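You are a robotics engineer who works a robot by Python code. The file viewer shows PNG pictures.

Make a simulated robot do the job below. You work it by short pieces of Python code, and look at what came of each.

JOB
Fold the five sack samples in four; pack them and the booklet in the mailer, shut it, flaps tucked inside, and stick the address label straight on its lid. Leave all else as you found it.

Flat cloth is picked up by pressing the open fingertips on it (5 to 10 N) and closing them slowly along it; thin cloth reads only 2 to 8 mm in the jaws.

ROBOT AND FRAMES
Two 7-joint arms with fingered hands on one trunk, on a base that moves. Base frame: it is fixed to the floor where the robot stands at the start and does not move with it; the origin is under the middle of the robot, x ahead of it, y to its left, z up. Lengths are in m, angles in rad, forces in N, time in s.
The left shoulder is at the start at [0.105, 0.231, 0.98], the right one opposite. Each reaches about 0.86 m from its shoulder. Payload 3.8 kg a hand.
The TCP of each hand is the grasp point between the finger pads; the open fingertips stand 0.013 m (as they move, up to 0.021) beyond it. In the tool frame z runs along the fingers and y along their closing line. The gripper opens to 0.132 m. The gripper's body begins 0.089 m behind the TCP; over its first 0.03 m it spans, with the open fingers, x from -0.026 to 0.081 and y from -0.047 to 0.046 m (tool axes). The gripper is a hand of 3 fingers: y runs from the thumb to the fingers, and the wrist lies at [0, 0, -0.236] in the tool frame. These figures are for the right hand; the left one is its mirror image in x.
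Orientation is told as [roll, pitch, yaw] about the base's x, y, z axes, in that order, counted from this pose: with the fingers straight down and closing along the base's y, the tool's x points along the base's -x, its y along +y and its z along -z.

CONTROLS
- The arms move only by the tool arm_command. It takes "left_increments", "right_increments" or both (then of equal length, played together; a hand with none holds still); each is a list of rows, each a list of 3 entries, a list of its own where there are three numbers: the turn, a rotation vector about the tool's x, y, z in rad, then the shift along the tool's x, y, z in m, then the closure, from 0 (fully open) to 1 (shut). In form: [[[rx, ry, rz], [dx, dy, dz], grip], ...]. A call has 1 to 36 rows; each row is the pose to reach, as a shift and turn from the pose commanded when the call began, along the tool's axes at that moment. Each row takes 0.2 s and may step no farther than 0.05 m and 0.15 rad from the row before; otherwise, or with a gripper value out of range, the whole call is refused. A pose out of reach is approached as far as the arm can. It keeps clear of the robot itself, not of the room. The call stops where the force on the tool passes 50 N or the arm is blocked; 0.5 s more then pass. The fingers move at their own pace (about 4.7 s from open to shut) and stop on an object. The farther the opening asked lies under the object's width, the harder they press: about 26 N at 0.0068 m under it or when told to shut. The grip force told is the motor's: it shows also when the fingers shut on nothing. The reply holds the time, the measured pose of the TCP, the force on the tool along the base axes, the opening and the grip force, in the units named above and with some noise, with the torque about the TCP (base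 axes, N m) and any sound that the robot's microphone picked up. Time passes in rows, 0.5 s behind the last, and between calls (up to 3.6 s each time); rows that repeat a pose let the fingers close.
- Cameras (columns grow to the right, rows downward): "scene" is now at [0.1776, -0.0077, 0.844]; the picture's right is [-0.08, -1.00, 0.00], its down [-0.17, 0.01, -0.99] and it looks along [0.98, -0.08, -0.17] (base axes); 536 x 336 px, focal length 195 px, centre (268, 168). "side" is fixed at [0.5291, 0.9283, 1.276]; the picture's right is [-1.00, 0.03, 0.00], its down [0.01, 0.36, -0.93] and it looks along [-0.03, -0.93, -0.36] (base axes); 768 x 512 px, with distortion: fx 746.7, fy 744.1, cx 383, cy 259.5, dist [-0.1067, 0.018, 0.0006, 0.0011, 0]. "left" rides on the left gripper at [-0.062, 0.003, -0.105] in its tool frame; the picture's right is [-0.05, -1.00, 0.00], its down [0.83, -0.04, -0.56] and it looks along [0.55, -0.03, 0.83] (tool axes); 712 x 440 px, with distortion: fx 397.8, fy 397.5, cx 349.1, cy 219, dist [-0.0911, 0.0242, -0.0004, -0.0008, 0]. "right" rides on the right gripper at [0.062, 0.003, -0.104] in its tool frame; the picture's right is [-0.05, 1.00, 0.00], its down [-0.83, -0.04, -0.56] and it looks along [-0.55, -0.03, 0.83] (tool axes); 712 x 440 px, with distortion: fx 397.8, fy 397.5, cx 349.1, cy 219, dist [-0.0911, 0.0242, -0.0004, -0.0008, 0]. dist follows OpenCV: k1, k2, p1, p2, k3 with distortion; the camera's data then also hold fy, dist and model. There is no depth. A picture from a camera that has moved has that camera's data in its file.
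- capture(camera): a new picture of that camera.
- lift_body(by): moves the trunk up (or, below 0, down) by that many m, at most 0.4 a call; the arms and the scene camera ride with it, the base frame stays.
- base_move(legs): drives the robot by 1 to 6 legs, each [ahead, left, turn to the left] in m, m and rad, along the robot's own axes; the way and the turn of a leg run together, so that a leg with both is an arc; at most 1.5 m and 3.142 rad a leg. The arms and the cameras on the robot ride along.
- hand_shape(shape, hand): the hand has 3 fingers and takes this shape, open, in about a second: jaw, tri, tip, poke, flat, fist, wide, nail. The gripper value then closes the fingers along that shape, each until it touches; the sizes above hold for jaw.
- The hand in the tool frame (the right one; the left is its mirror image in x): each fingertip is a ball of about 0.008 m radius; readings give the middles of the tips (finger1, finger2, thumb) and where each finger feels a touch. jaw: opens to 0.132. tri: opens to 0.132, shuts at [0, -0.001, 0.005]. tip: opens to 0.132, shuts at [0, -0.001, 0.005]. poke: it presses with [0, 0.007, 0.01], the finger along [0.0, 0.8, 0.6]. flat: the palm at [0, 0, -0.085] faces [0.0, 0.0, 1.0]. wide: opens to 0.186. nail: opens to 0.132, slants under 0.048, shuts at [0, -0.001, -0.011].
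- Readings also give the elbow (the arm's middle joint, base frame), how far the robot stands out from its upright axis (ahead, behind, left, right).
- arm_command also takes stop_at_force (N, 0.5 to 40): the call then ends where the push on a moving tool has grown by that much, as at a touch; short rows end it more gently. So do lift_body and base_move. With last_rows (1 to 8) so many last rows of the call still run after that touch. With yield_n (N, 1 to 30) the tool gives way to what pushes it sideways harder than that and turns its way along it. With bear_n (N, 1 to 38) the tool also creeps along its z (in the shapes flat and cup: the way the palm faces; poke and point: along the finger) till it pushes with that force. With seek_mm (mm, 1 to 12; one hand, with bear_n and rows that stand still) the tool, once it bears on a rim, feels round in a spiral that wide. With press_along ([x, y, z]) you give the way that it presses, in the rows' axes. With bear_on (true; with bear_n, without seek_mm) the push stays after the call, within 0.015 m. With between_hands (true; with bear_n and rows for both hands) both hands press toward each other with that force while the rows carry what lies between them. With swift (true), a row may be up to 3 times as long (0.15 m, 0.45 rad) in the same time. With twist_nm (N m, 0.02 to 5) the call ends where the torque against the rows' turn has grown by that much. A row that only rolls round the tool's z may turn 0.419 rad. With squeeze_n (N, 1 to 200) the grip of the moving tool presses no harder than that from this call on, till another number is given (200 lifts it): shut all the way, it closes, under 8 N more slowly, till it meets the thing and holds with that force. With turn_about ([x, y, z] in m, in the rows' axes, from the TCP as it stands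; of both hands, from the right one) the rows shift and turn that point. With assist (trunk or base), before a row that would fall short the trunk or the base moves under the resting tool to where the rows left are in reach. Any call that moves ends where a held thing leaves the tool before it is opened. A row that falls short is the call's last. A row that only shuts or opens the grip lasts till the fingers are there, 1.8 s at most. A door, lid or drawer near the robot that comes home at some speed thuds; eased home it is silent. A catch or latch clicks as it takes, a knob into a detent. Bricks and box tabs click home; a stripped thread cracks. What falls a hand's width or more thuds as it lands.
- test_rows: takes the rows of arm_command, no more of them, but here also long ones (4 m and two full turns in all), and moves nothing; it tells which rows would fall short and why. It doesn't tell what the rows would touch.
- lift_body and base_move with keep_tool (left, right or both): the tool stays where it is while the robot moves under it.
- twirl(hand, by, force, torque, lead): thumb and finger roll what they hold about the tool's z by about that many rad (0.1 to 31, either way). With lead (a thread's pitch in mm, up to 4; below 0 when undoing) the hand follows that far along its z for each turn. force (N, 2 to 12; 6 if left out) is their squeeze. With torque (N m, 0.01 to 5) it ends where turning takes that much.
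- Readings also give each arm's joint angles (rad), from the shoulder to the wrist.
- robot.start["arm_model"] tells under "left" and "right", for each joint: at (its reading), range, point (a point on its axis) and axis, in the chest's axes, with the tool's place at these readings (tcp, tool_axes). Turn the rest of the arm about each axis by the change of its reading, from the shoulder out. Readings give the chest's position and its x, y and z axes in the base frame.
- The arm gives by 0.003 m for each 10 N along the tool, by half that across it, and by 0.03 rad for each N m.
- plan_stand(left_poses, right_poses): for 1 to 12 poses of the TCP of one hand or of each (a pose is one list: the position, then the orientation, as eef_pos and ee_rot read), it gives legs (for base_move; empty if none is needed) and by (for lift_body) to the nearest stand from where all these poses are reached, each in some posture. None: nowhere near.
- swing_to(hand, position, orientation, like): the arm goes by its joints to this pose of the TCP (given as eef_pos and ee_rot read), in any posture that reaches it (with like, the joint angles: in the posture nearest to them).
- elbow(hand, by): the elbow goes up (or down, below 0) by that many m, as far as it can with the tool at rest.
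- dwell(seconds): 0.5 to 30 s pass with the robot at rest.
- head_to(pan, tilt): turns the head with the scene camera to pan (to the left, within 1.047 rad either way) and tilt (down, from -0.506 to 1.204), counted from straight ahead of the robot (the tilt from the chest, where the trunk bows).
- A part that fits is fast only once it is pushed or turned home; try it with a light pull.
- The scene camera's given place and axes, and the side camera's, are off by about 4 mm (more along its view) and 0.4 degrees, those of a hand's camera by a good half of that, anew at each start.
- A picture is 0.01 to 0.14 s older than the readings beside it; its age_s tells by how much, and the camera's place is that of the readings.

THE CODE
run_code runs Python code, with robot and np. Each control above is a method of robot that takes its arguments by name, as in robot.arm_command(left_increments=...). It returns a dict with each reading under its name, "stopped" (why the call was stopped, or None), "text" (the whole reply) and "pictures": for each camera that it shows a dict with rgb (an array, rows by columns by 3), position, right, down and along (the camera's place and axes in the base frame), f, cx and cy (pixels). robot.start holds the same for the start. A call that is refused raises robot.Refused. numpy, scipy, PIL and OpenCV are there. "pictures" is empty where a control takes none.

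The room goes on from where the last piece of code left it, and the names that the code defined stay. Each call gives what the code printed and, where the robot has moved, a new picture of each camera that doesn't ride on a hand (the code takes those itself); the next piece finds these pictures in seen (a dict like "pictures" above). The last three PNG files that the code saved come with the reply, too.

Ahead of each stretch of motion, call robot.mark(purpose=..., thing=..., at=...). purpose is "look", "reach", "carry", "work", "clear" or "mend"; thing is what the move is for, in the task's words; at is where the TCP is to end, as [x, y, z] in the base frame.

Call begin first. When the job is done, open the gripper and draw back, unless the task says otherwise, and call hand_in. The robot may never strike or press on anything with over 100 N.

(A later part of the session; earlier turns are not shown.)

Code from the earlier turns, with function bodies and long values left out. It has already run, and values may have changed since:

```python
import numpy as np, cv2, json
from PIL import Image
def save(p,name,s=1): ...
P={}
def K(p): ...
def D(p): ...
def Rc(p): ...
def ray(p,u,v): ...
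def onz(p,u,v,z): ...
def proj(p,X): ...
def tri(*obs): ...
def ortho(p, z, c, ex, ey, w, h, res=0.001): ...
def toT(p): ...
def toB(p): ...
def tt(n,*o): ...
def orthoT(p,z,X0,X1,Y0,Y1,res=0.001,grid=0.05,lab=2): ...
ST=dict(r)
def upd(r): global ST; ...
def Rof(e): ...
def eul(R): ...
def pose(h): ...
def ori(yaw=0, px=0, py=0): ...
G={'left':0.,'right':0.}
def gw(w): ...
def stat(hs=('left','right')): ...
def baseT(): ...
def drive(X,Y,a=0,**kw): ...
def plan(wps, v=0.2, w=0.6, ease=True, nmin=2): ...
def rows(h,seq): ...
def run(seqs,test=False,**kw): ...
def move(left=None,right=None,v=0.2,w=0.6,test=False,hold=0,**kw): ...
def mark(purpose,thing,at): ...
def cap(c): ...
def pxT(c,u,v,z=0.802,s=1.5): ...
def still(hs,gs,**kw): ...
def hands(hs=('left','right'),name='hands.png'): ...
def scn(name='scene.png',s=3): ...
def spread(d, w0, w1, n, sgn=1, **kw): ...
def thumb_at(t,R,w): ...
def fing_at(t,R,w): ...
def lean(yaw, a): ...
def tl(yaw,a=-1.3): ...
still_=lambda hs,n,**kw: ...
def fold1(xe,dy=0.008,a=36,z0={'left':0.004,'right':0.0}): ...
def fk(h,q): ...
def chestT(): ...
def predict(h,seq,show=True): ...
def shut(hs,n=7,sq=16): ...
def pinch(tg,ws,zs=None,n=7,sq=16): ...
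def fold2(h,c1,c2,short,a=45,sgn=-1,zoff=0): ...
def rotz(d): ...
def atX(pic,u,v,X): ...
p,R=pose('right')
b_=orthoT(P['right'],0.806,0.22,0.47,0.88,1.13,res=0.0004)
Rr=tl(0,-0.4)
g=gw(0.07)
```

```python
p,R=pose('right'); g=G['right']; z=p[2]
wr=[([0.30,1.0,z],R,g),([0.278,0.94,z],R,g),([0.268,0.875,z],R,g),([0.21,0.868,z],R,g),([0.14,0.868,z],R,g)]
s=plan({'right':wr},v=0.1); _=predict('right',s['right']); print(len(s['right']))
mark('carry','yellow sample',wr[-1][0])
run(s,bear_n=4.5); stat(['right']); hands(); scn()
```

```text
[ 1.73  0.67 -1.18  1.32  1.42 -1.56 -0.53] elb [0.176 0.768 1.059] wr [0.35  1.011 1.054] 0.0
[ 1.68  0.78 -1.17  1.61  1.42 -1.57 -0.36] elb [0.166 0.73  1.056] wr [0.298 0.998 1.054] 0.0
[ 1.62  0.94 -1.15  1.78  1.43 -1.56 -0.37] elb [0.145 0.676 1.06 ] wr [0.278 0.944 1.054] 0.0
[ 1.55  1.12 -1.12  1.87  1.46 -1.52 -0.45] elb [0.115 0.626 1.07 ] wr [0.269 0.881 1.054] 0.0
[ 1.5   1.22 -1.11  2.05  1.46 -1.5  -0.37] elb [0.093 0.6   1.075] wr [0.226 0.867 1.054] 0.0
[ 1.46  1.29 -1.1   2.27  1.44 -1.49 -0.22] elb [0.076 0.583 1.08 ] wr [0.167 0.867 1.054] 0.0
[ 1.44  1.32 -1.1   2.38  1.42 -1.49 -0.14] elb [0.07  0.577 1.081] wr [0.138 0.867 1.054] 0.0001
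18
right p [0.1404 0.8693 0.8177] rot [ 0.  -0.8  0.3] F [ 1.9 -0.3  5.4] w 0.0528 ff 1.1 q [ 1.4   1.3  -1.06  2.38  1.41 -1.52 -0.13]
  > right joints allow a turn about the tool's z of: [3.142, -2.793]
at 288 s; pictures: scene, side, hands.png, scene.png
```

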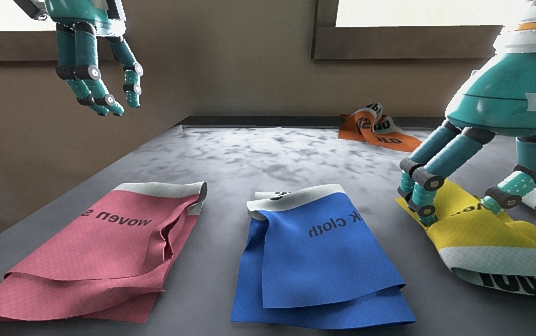

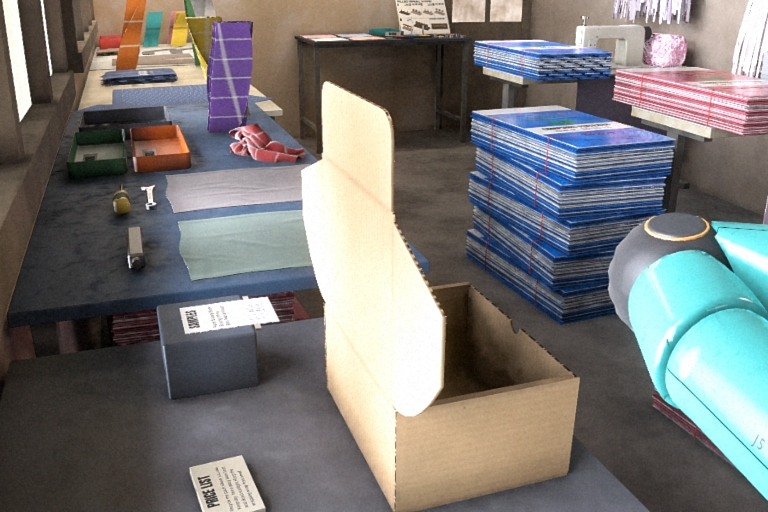

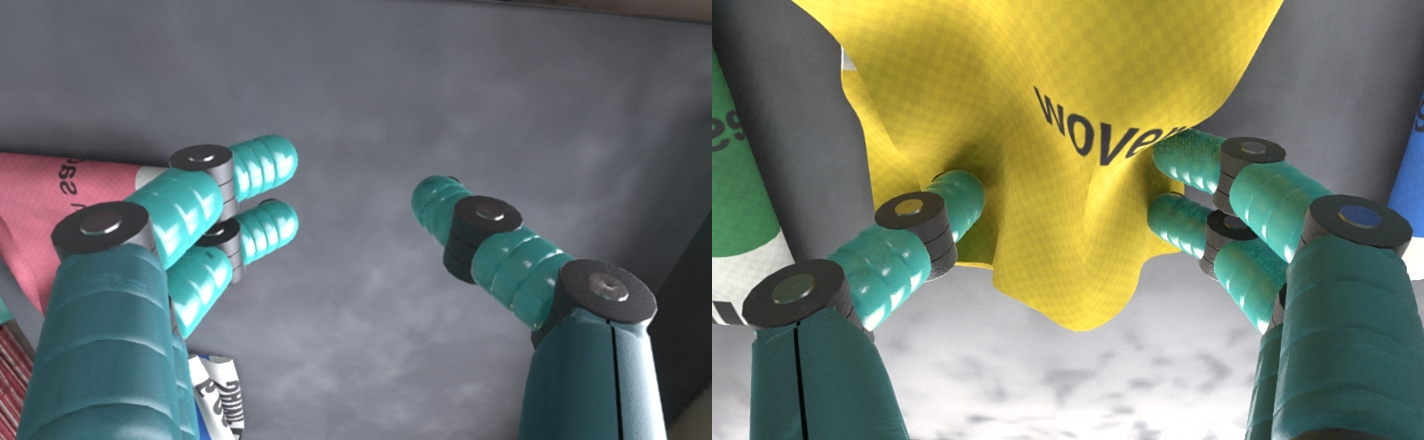

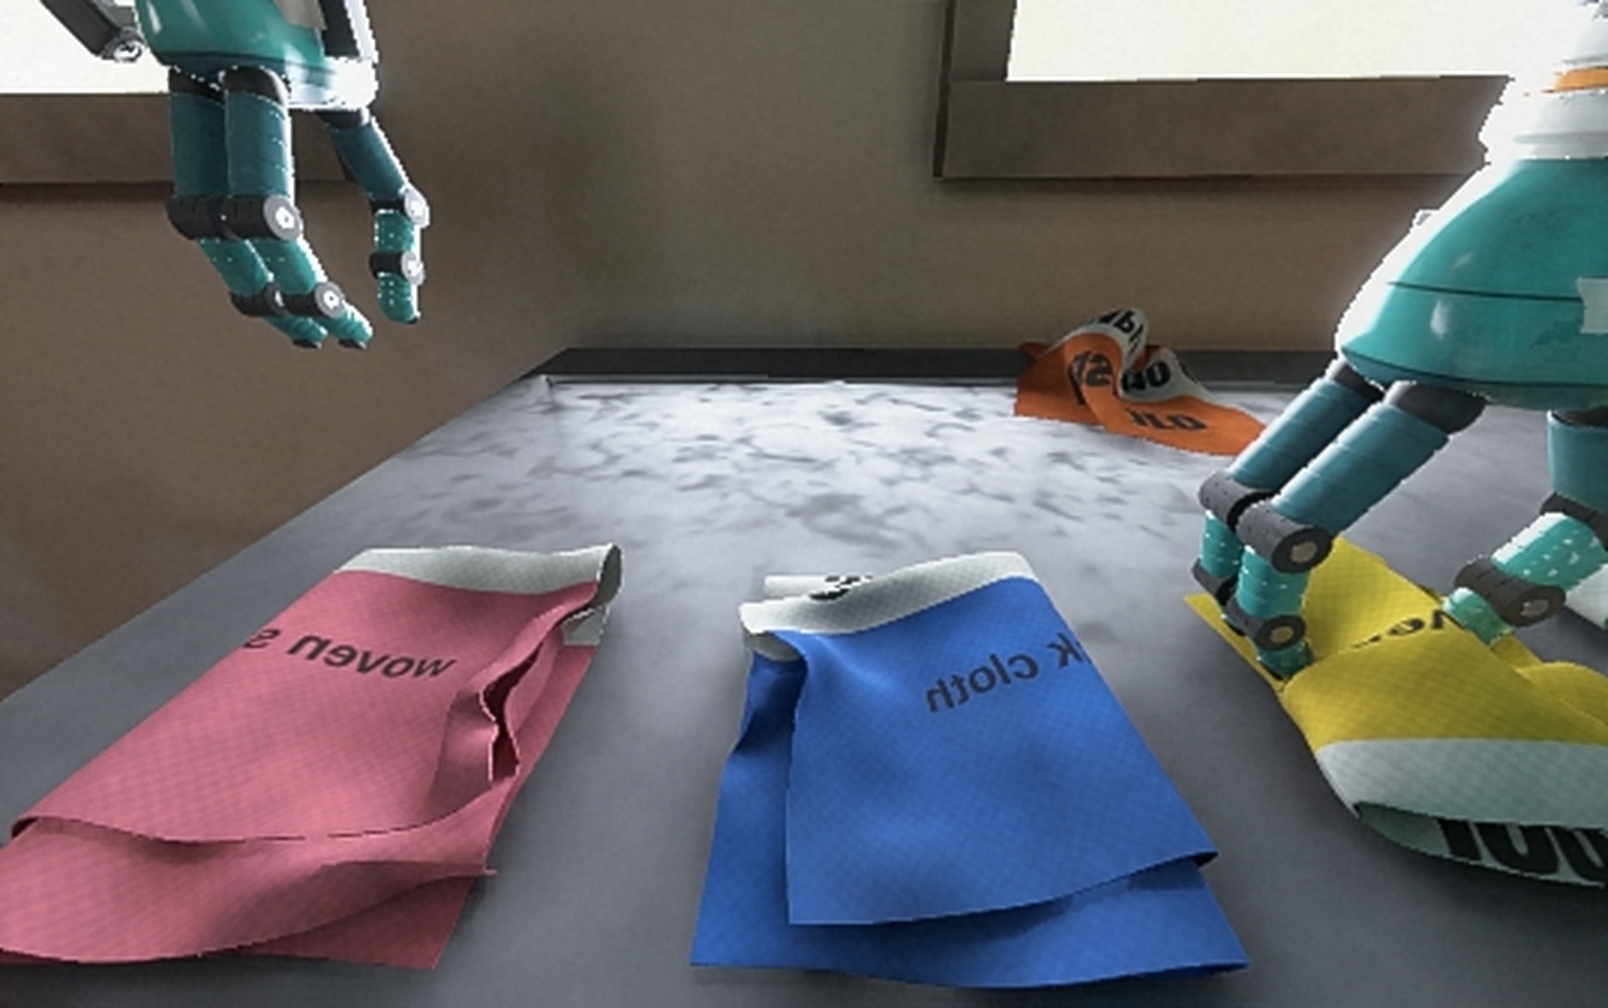

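```python
p,R=pose('right'); g=gw(0.082)
mark('clear','yellow sample',[0.14,0.868,0.87])
run({'right':[(p+[0,0,0.0008],R,g)]}); stat(['right'])
wr=[(p+[0.003,0,0.04],R,g),([0.27,0.86,0.905],lean(40,0),gw(0.04)),([0.385,0.87,0.895],tl(75),gw(0.02))]
s=plan({'right':wr},v=0.2,w=0.7); _=predict('right',s['right'])
mark('reach','orange sample',[0.42,0.885,0.817])
run(s); stat(['right']); hands(); scn()
b_=orthoT(P['right'],0.804,0.25,0.60,0.68,1.03,res=0.0004); Image.fromarray(b_).save('o.png')
```

```text
right p [0.1391 0.8688 0.8176] rot [ 0.1 -0.2  0. ] F [0.2 0.6 2.9] w 0.0831 ff 0.0 q [ 1.4   1.3  -1.05  2.38  1.42 -1.52 -0.13]
  > right joints allow a turn about the tool's z of: [3.142, -2.793]
[ 1.44  1.32 -1.02  2.39  1.48 -1.55 -0.13] elb [0.071 0.578 1.084] wr [0.138 0.869 1.076] 0.0
[ 1.56  1.31 -0.97  2.22  1.62 -1.63 -0.59] elb [0.081 0.586 1.106] wr [0.187 0.865 1.127] 0.0
[ 1.63  1.2  -0.98  1.87  1.6  -1.69 -1.21] elb [0.108 0.614 1.104] wr [0.274 0.86  1.141] 0.0
[ 1.7   1.04 -1.03  1.51  1.55 -1.71 -1.81] elb [0.138 0.657 1.099] wr [0.351 0.864 1.138] 0.0
[ 1.74  0.94 -1.06  1.29  1.51 -1.71 -2.12] elb [0.155 0.688 1.097] wr [0.39  0.869 1.131] 0.0
right p [0.3852 0.8696 0.8939] rot [ 1.4 -0.3 75.1] F [ 0.  -0.6  0. ] w 0.0201 ff 0.0 q [ 1.73  0.94 -1.04  1.28  1.5  -1.71 -2.13]
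  > right joints allow a turn about the tool's z of: [5.061, -0.873]
at 293 s; pictures: scene, side, hands.png, scene.png, o.png
```

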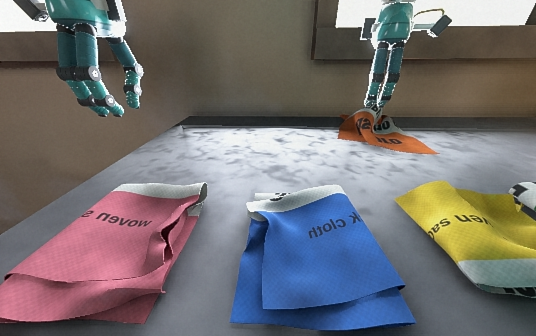

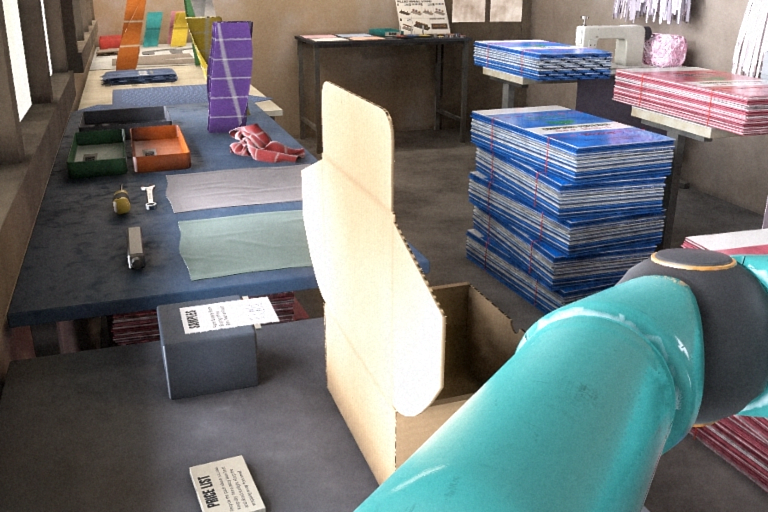

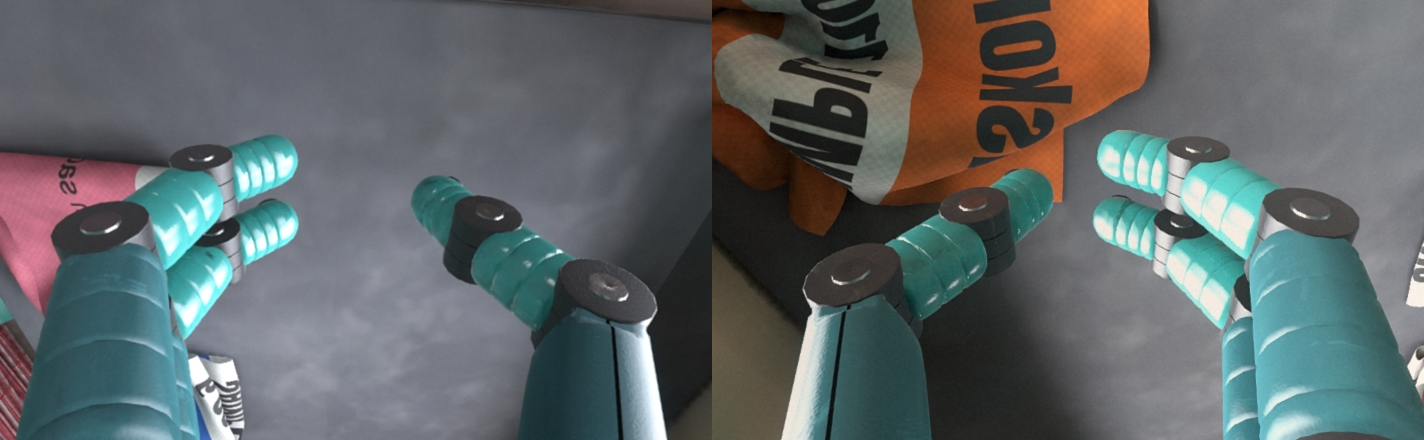

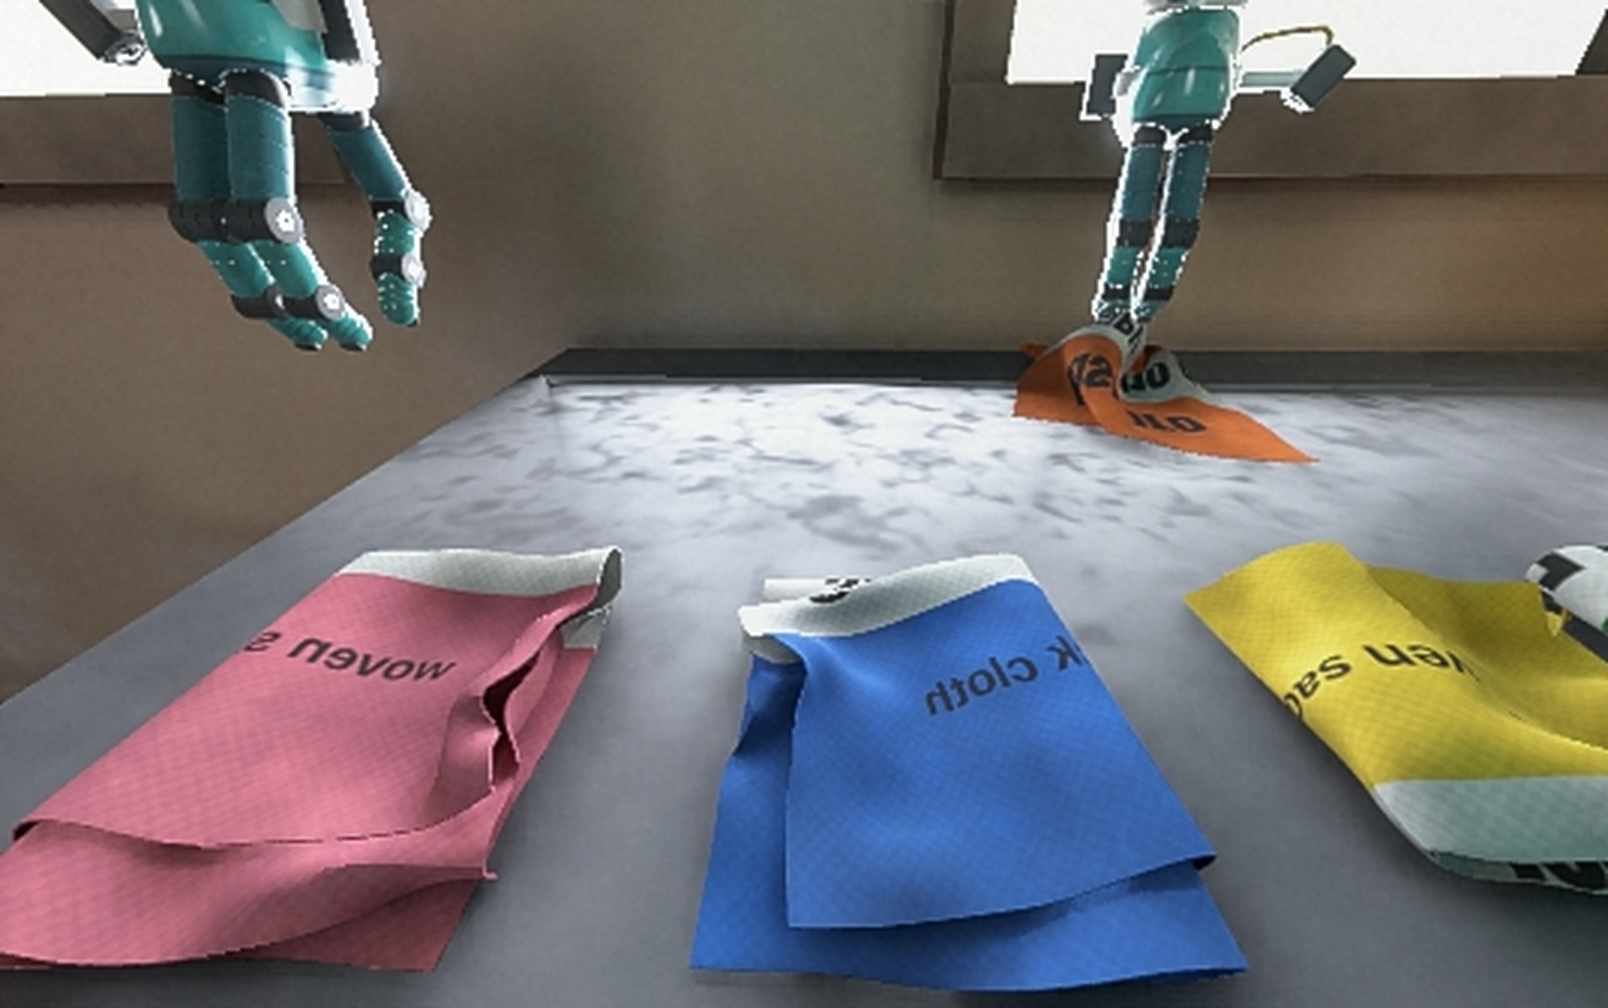

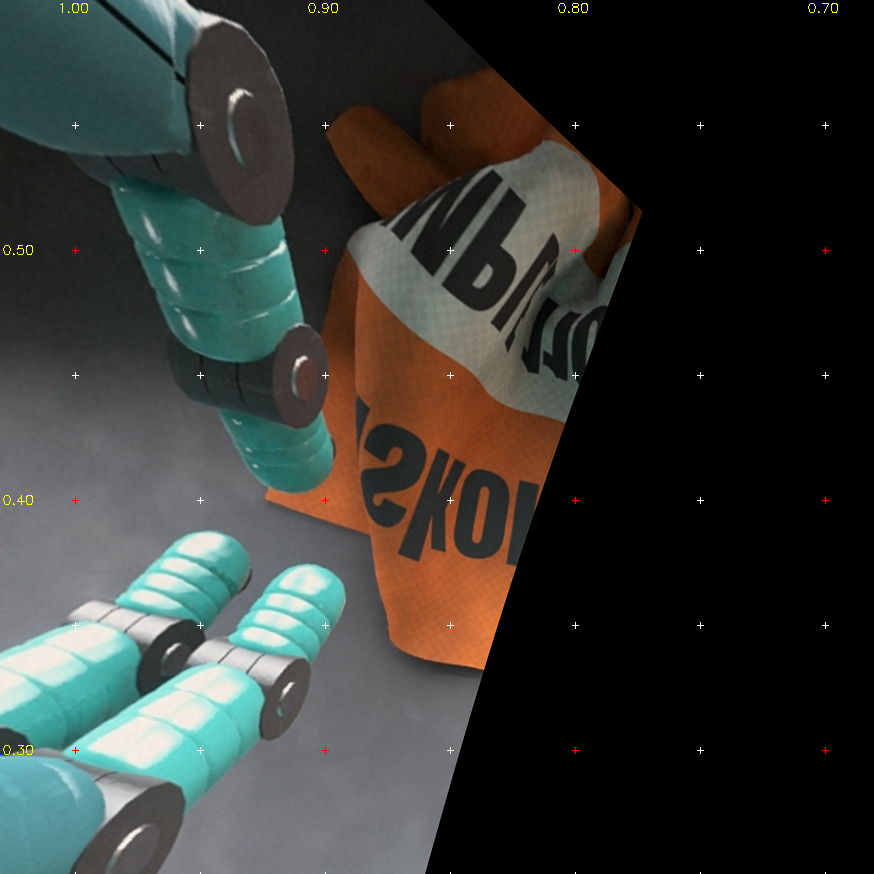

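```python
Rr=tl(75); g=G['right']
mark('reach','orange sample',[0.425,0.894,0.817])
move(right=[([0.42,0.897,0.86],Rr,g),([0.425,0.895,0.8185],Rr,g)],v=[0.12,0.07])
still_(['right'],3,bear_n=4.5); stat(['right'])
p,R=pose('right')
wr=[([0.40,0.965,p[2]],R,g),([0.352,1.062,p[2]],tl(82),g)]
mark('carry','orange sample',wr[-1][0])
move(right=wr,v=0.1,bear_n=4.5); stat(['right']); hands(); scn()
a_=orthoT(P['left'],0.808,0.15,0.55,0.80,1.20); b_=orthoT(P['right'],0.804,0.15,0.55,0.80,1.20)
Image.fromarray(np.hstack([a_,b_])).resize((1600,800)).save('o.png')
```

```text
right p [0.4257 0.8945 0.8161] rot [ 1.1  0.1 74.9] F [ 0.  -0.5  5.1] w 0.0204 ff 0.1 q [ 1.7   0.73 -1.09  0.96  1.4  -1.58 -2.26]
  > right joints allow a turn about the tool's z of: [5.411, -0.698]
right p [0.3506 1.0623 0.8148] rot [ 1.3  0.1 82.2] F [-0.4  0.1  1.3] w 0.0153 ff 0.0 q [ 1.73  0.49 -1.1   1.15  1.34 -1.63 -1.97]
  > right joints allow a turn about the tool's z of: [5.236, -1.047]
at 298 s; pictures: scene, side, hands.png, scene.png, o.png
```

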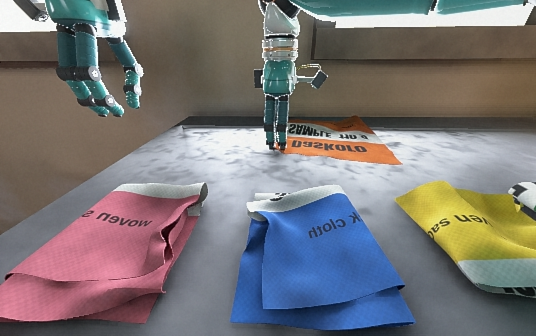

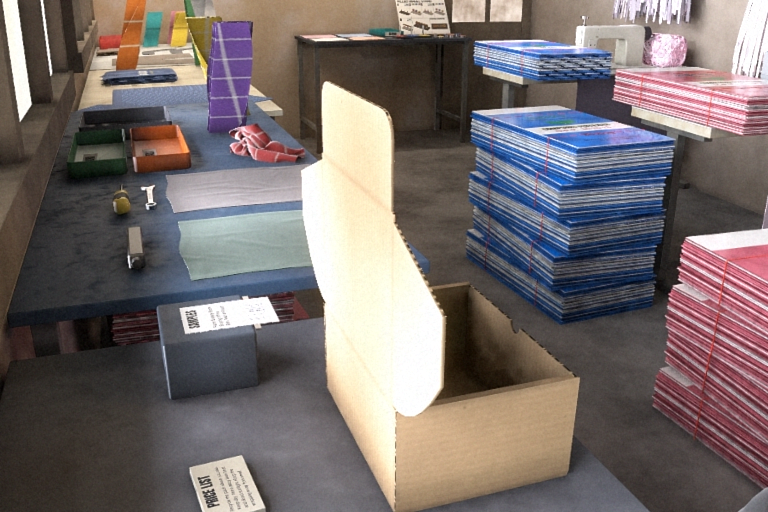

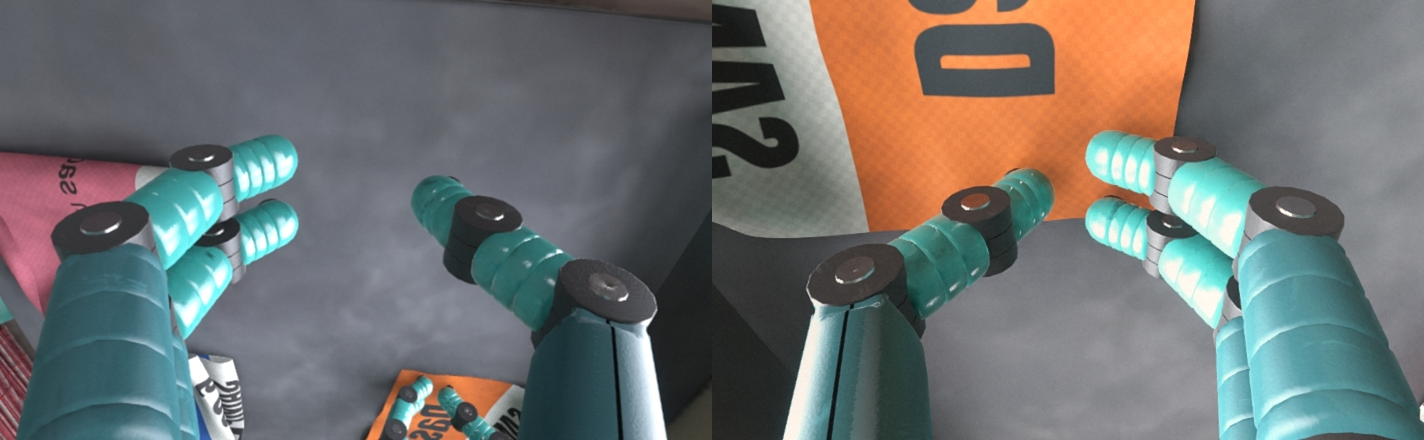

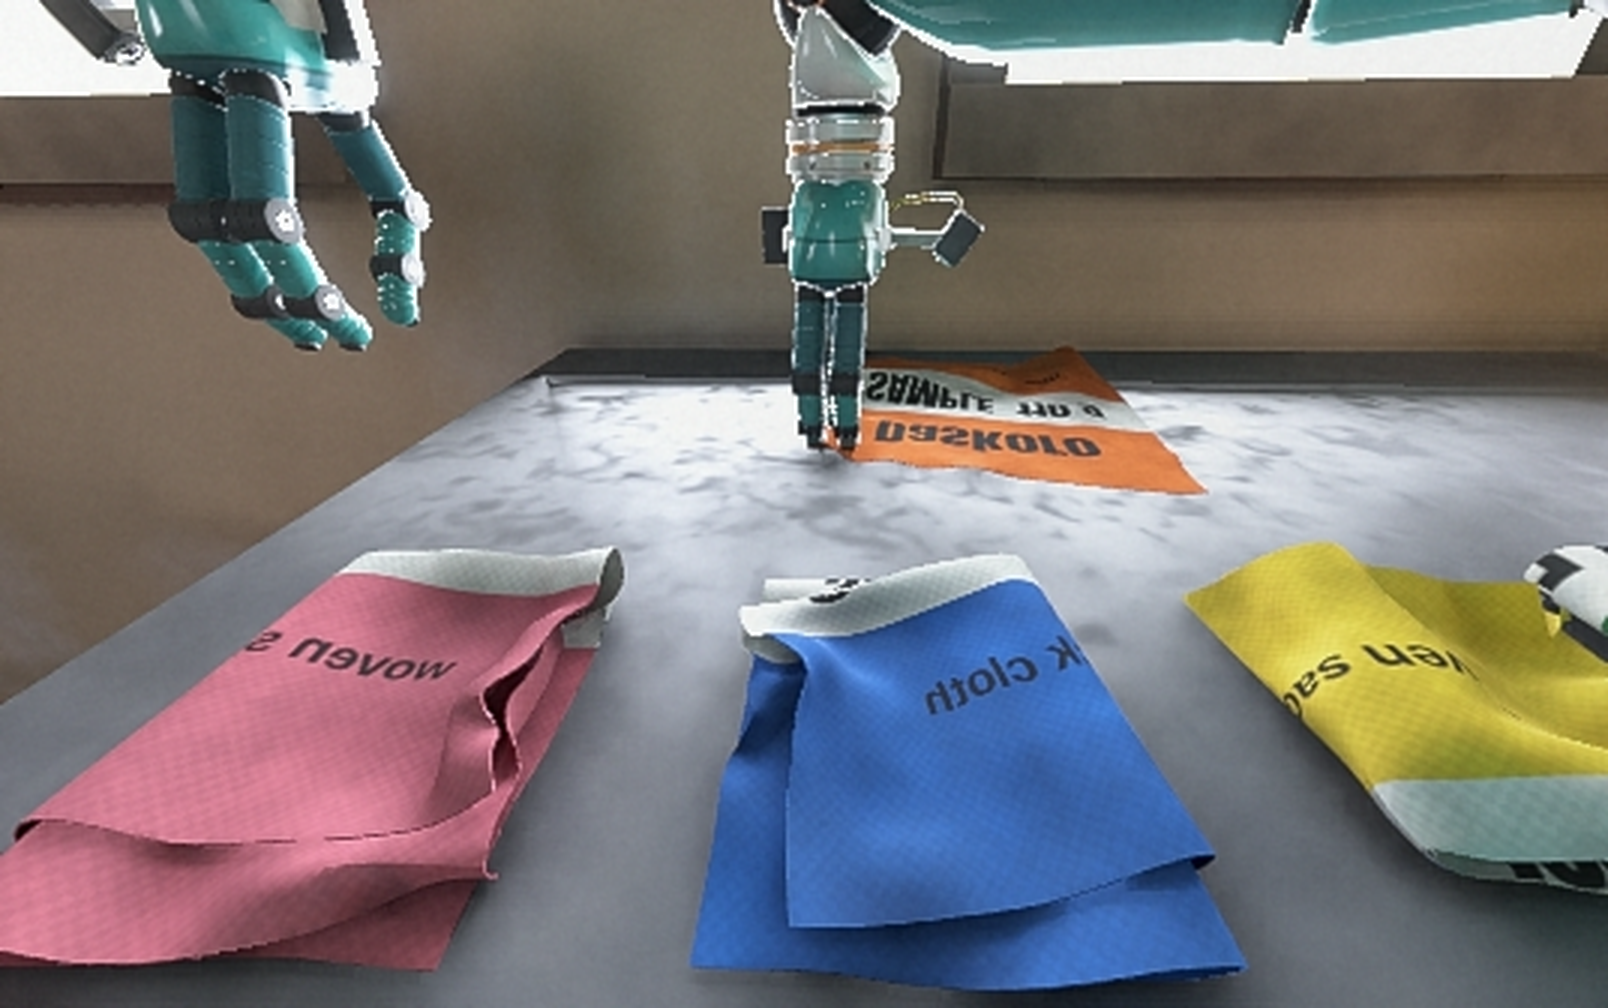

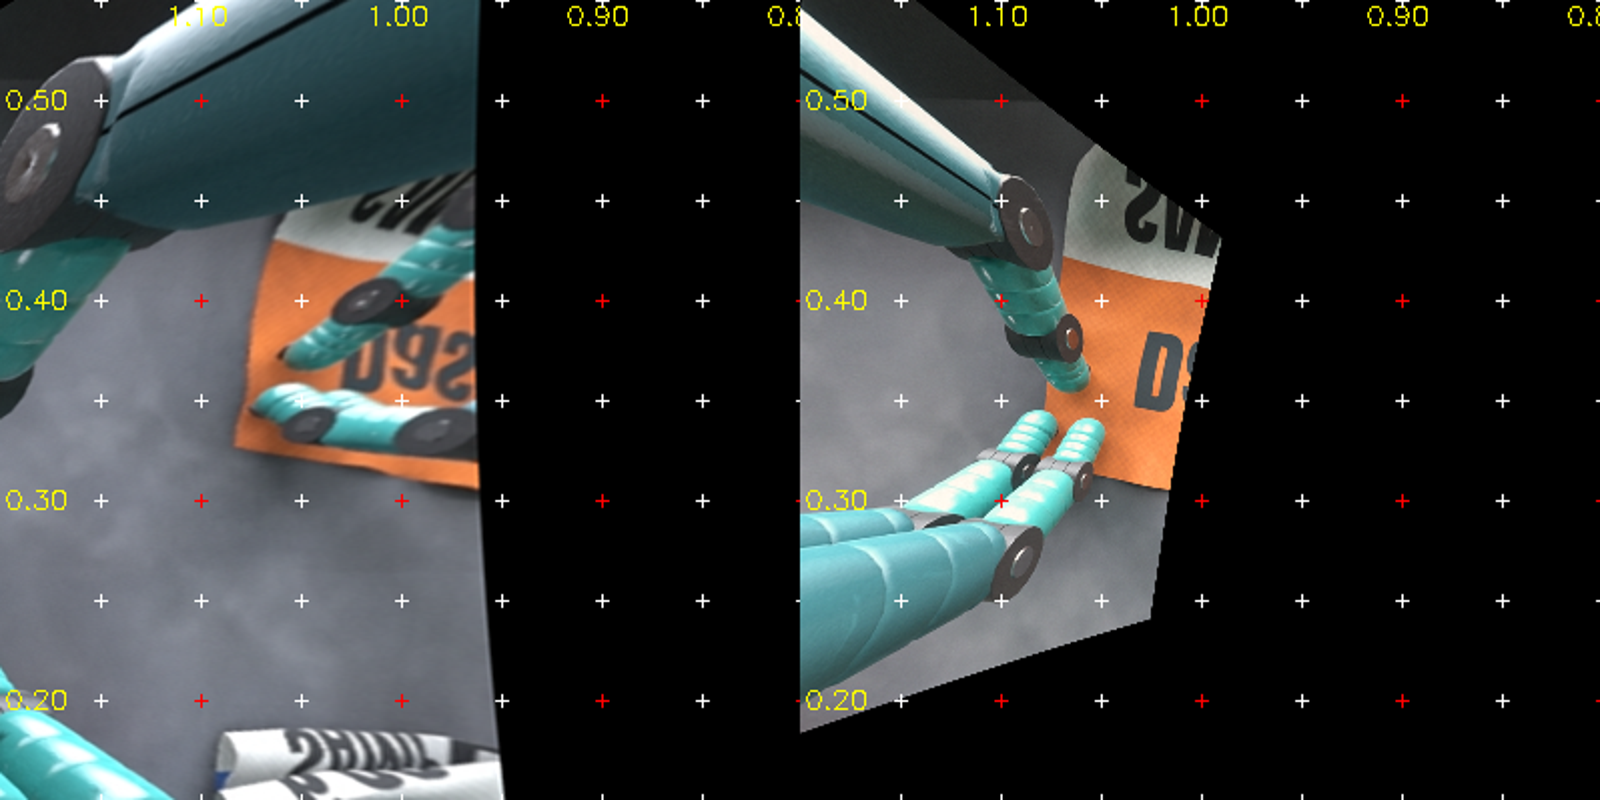

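```python
c2=pxT('left',402,370,0.808,1); c1=pxT('scene',1208,492,0.804,3)+[0,0.005,0]; print(c1,c2,np.linalg.norm((c1-c2)[:2]))
u=(c2-c1)[:2]; u/=np.linalg.norm(u); f=np.array([u[1],-u[0]]); yaw=90+np.degrees(np.arctan2(f[1],f[0])); print(yaw)
Rr=tl(yaw); g=gw(0.033)
pl=fing_at(np.r_[c2[:2]+0.007*f-0.034*u,0.816],Rr,0.033); pr=fing_at(np.r_[c1[:2]+0.007*f+0.034*u,0.812],Rr,0.033); print(pl,pr)
p,R=pose('right'); q,_R=pose('left')
wr=[(p+[0,-0.005,0.03],R,gw(0.025)),([0.32,0.93,0.865],Rr,g),([pr[0],pr[1],0.85],Rr,g)]
wl=[(q+[0.01,-0.02,0],_R,g),([0.33,1.15,0.885],tl(84),g),([pl[0],pl[1],0.853],Rr,g)]
s=plan({'left':wl,'right':wr},v=0.2); _=predict('left',s['left']); _=predict('right',s['right'])
mark('reach','orange sample',pr)
run(s); stat(); hands()
a_=orthoT(P['left'],0.808,0.20,0.55,0.78,1.13); b_=orthoT(P['right'],0.804,0.20,0.55,0.78,1.13)
Image.fromarray(np.hstack([a_,b_])).resize((1750,875)).save('o.png')
```

```text
[0.2727 0.8467 0.804 ] [0.3277 1.0822 0.808 ] 0.2419010519522965
76.83567217529927
[0.3508 1.0419 0.8204] [0.3112 0.8726 0.8164]
[ 1.72  1.21 -1.09  1.78 -1.51  1.65  0.94] elb [0.077 1.519 1.123] wr [0.277 1.298 1.147] 0.0
[ 1.81  0.9  -1.15  1.55 -1.56  1.66  0.94] elb [0.135 1.435 1.108] wr [0.319 1.2   1.133] 0.0
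[ 1.88  0.57 -1.21  1.22 -1.62  1.63  0.84] elb [0.165 1.33  1.095] wr [0.348 1.093 1.106] 0.0
[ 1.91  0.39 -1.23  1.01 -1.64  1.6   0.75] elb [0.166 1.272 1.089] wr [0.356 1.041 1.089] 0.0
[ 1.76  0.51 -1.08  1.17  1.37 -1.66 -1.97] elb [0.18  0.818 1.055] wr [0.356 1.06  1.073] 0.0
[ 1.68  0.77 -1.02  1.47  1.43 -1.72 -1.88] elb [0.168 0.731 1.061] wr [0.336 0.975 1.099] 0.0
[ 1.58  0.99 -0.96  1.65  1.46 -1.71 -1.9 ] elb [0.137 0.661 1.062] wr [0.319 0.895 1.097] 0.0
[ 1.53  1.04 -0.96  1.67  1.46 -1.68 -1.94] elb [0.125 0.643 1.06 ] wr [0.316 0.871 1.086] 0.0001
left p [0.3503 1.0415 0.8528] rot [ 1.5  0.1 76.7] F [ 0.1 -0.1 -0.4] w 0.0324 ff 0.0 q [ 1.91  0.38 -1.22  1.   -1.65  1.61  0.75]
right p [0.3107 0.8725 0.8481] rot [ 1.7 -0.2 76.7] F [-0.1 -0.1 -0.1] w 0.0321 ff 0.0 q [ 1.53  1.04 -0.95  1.67  1.46 -1.68 -1.94]
  > left joints allow a turn about the tool's z of: [3.665, -2.269]
  > right joints allow a turn about the tool's z of: [4.887, -1.047]
at 301 s; pictures: scene, side, hands.png, o.png
```

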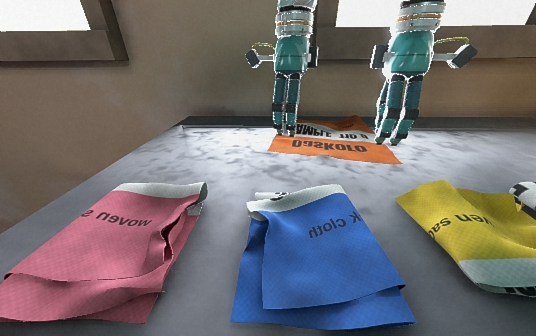

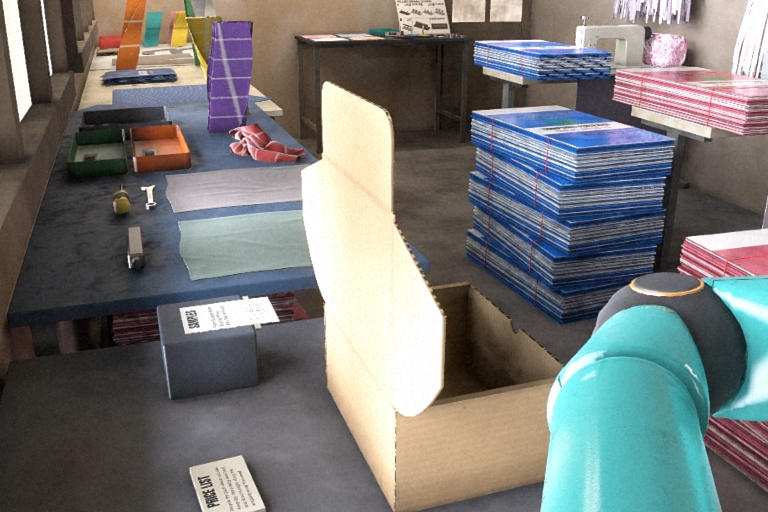

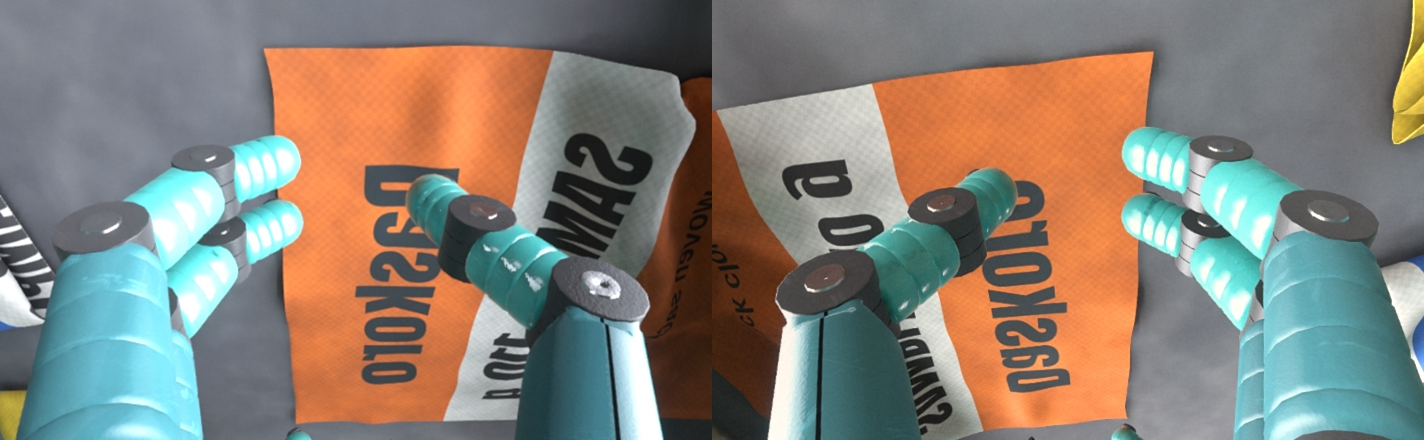

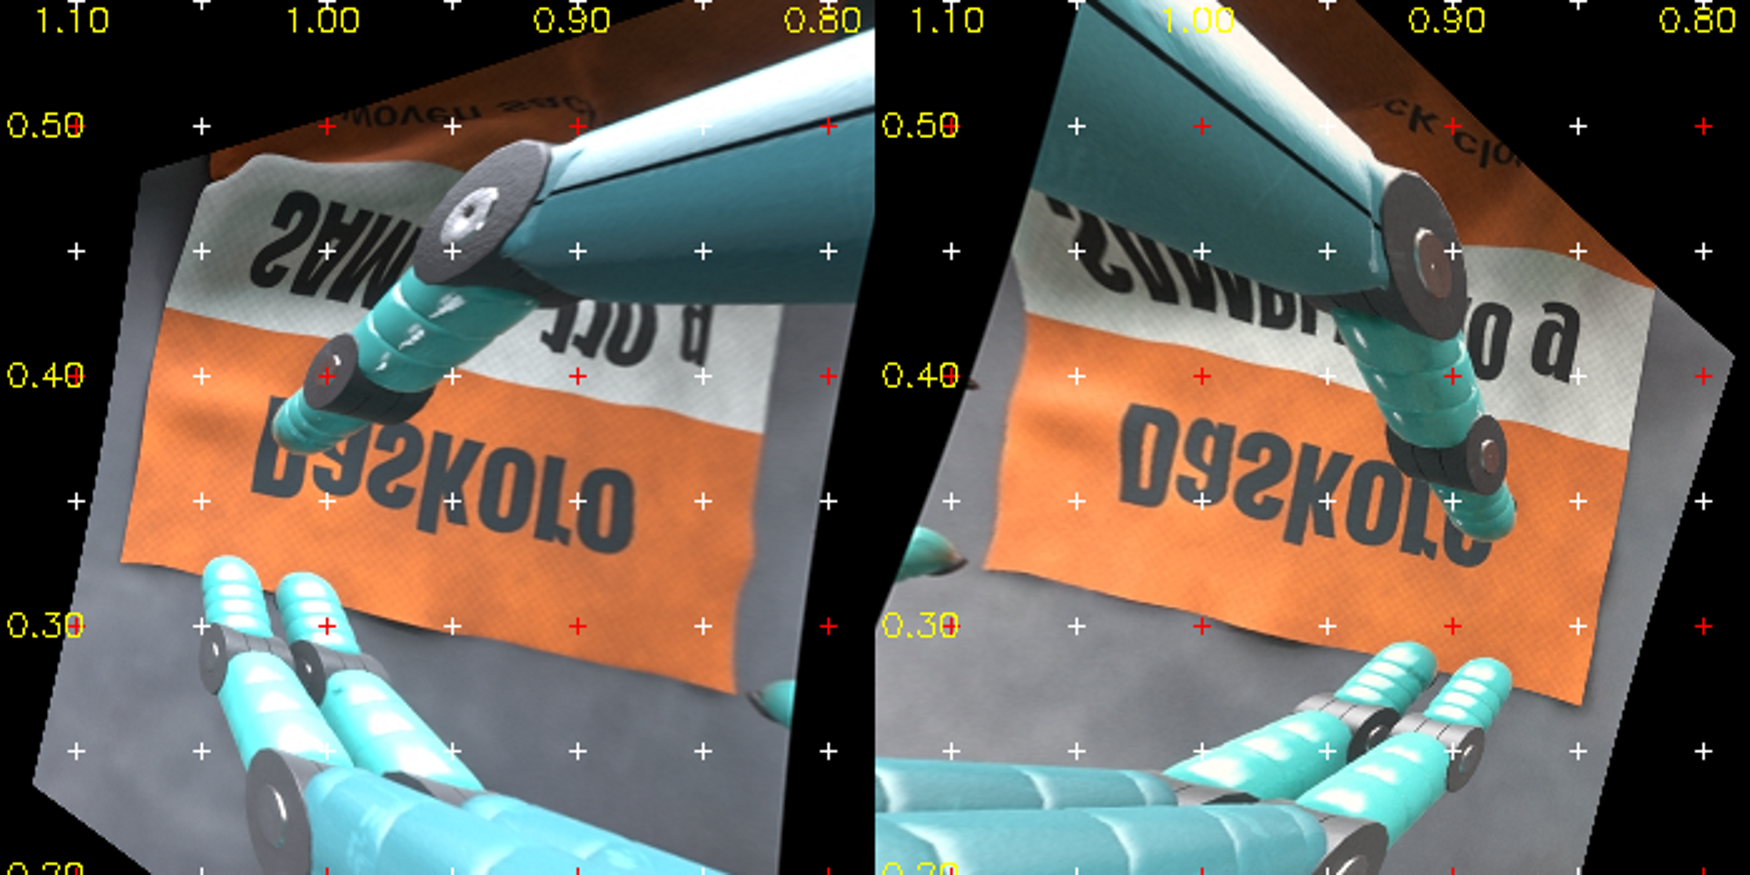

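```python
mark('reach','orange sample',[0.308,0.874,0.816])
move(left=[([0.3505,1.042,0.832],Rr,g)],right=[([0.3075,0.874,0.828],Rr,g)],v=0.08)
r=pinch({'left':([0.3505,1.042],Rr),'right':([0.3075,0.874],Rr)},{'left':0.033,'right':0.033}); hands()
```

```text
left p [0.3511 1.0419 0.8209] rot [ 0.9  0.1 77.2] F [ 0.6 -0.1  6.6] w 0.0339 ff 0.1 q [ 1.86  0.37 -1.25  1.   -1.68  1.55  0.75]
right p [0.3079 0.8746 0.8167] rot [ 0.9 -0.1 76.7] F [ 0.2 -1.5  8.7] w 0.033 ff 0.1 q [ 1.48  1.02 -0.98  1.68  1.41 -1.63 -1.93]
  > left joints allow a turn about the tool's z of: [3.665, -2.269]
  > right joints allow a turn about the tool's z of: [5.061, -1.047]
STOPPED: stopped in row 2 (left hand): the held thing left the tool; the commanded pose is now the measured one
left p [0.3516 1.0418 0.8211] rot [ 1.4  0.1 77.3] F [ 1.4 -0.4  7.7] w 0.0243 ff 0.0 q [ 1.86  0.36 -1.25  0.98 -1.67  1.56  0.74]
right p [0.3071 0.8747 0.8146] rot [ 1.2 -0.1 76.8] F [-0.4 -0.3  3.6] w 0.0144 ff 6.4 q [ 1.47  1.02 -0.98  1.68  1.41 -1.63 -1.93]
  > left_touch: [-, -, [0.0009, -0.0236, 0.0147]]
  > left joints allow a turn about the tool's z of: [3.665, -2.269]
  > right joints allow a turn about the tool's z of: [5.061, -1.047]
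  > stopped in row 2 (left hand): the held thing left the tool; the commanded pose is now the measured one
[[-0.0123, 0.0221, 0.0067], [0.0121, 0.0212, 0.006], [-0.0001, -0.0206, 0.004]]
[[0.0126, 0.0119, 0.0032], [-0.012, 0.0113, 0.0035], [-0.0001, -0.0102, 0.0009]]
at 305 s; pictures: scene, side, hands.png
```

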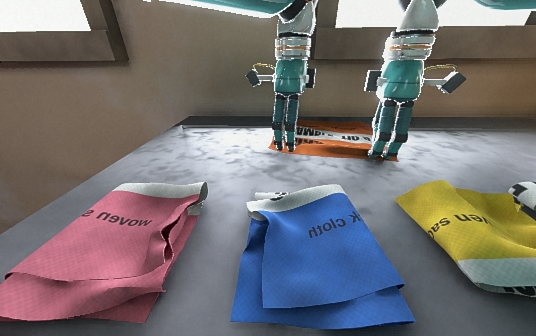

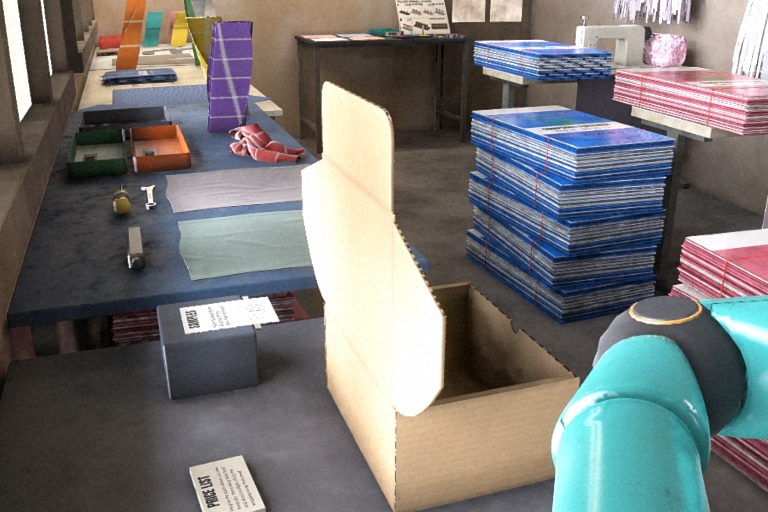

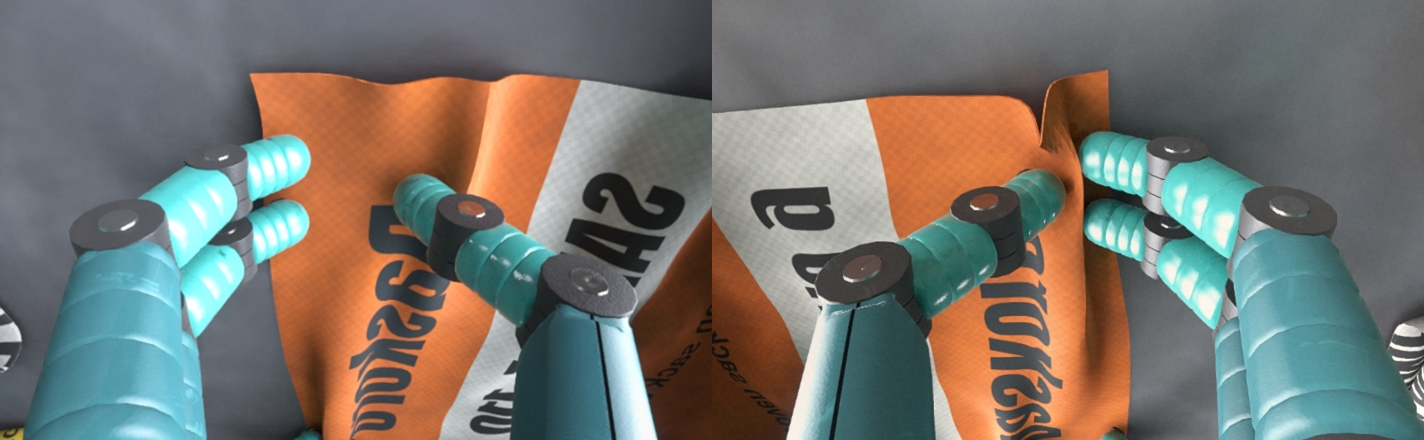

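```python
gl=list(np.linspace(gw(0.0243),1,7)[1:])+[1,1]
gr=[max(x,gw(0.011)) for x in gl]
r=run({'left':[(*pose('left'),x) for x in gl],'right':[(*pose('right'),x) for x in gr]},bear_n=7,squeeze_n=16)
stat(); print(ST['left_fingertips'],ST['right_fingertips']); hands()
```

```text
left p [0.3507 1.0415 0.819 ] rot [ 1.3  0.1 77.2] F [0.3 0.4 7.6] w 0.0069 ff 15.5 q [ 1.86  0.36 -1.25  0.98 -1.68  1.55  0.74]
right p [0.3077 0.8745 0.8144] rot [ 1.  -0.1 76.7] F [-0.  -0.5  7.9] w 0.0069 ff 15.6 q [ 1.47  1.02 -0.98  1.67  1.4  -1.63 -1.93]
  > left_touch: [-, -, [0.0012, -0.0089, 0.0133]]
  > left joints allow a turn about the tool's z of: [3.665, -2.269]
  > right joints allow a turn about the tool's z of: [5.061, -1.047]
[[-0.011, 0.0081, 0.0038], [0.012, 0.0083, 0.0028], [0.0002, -0.008, 0.0011]] [[0.0123, 0.006, 0.0033], [-0.0123, 0.0067, 0.0028], [0.0005, -0.0079, 0.0012]]
at 308 s; pictures: scene, side, hands.png
```

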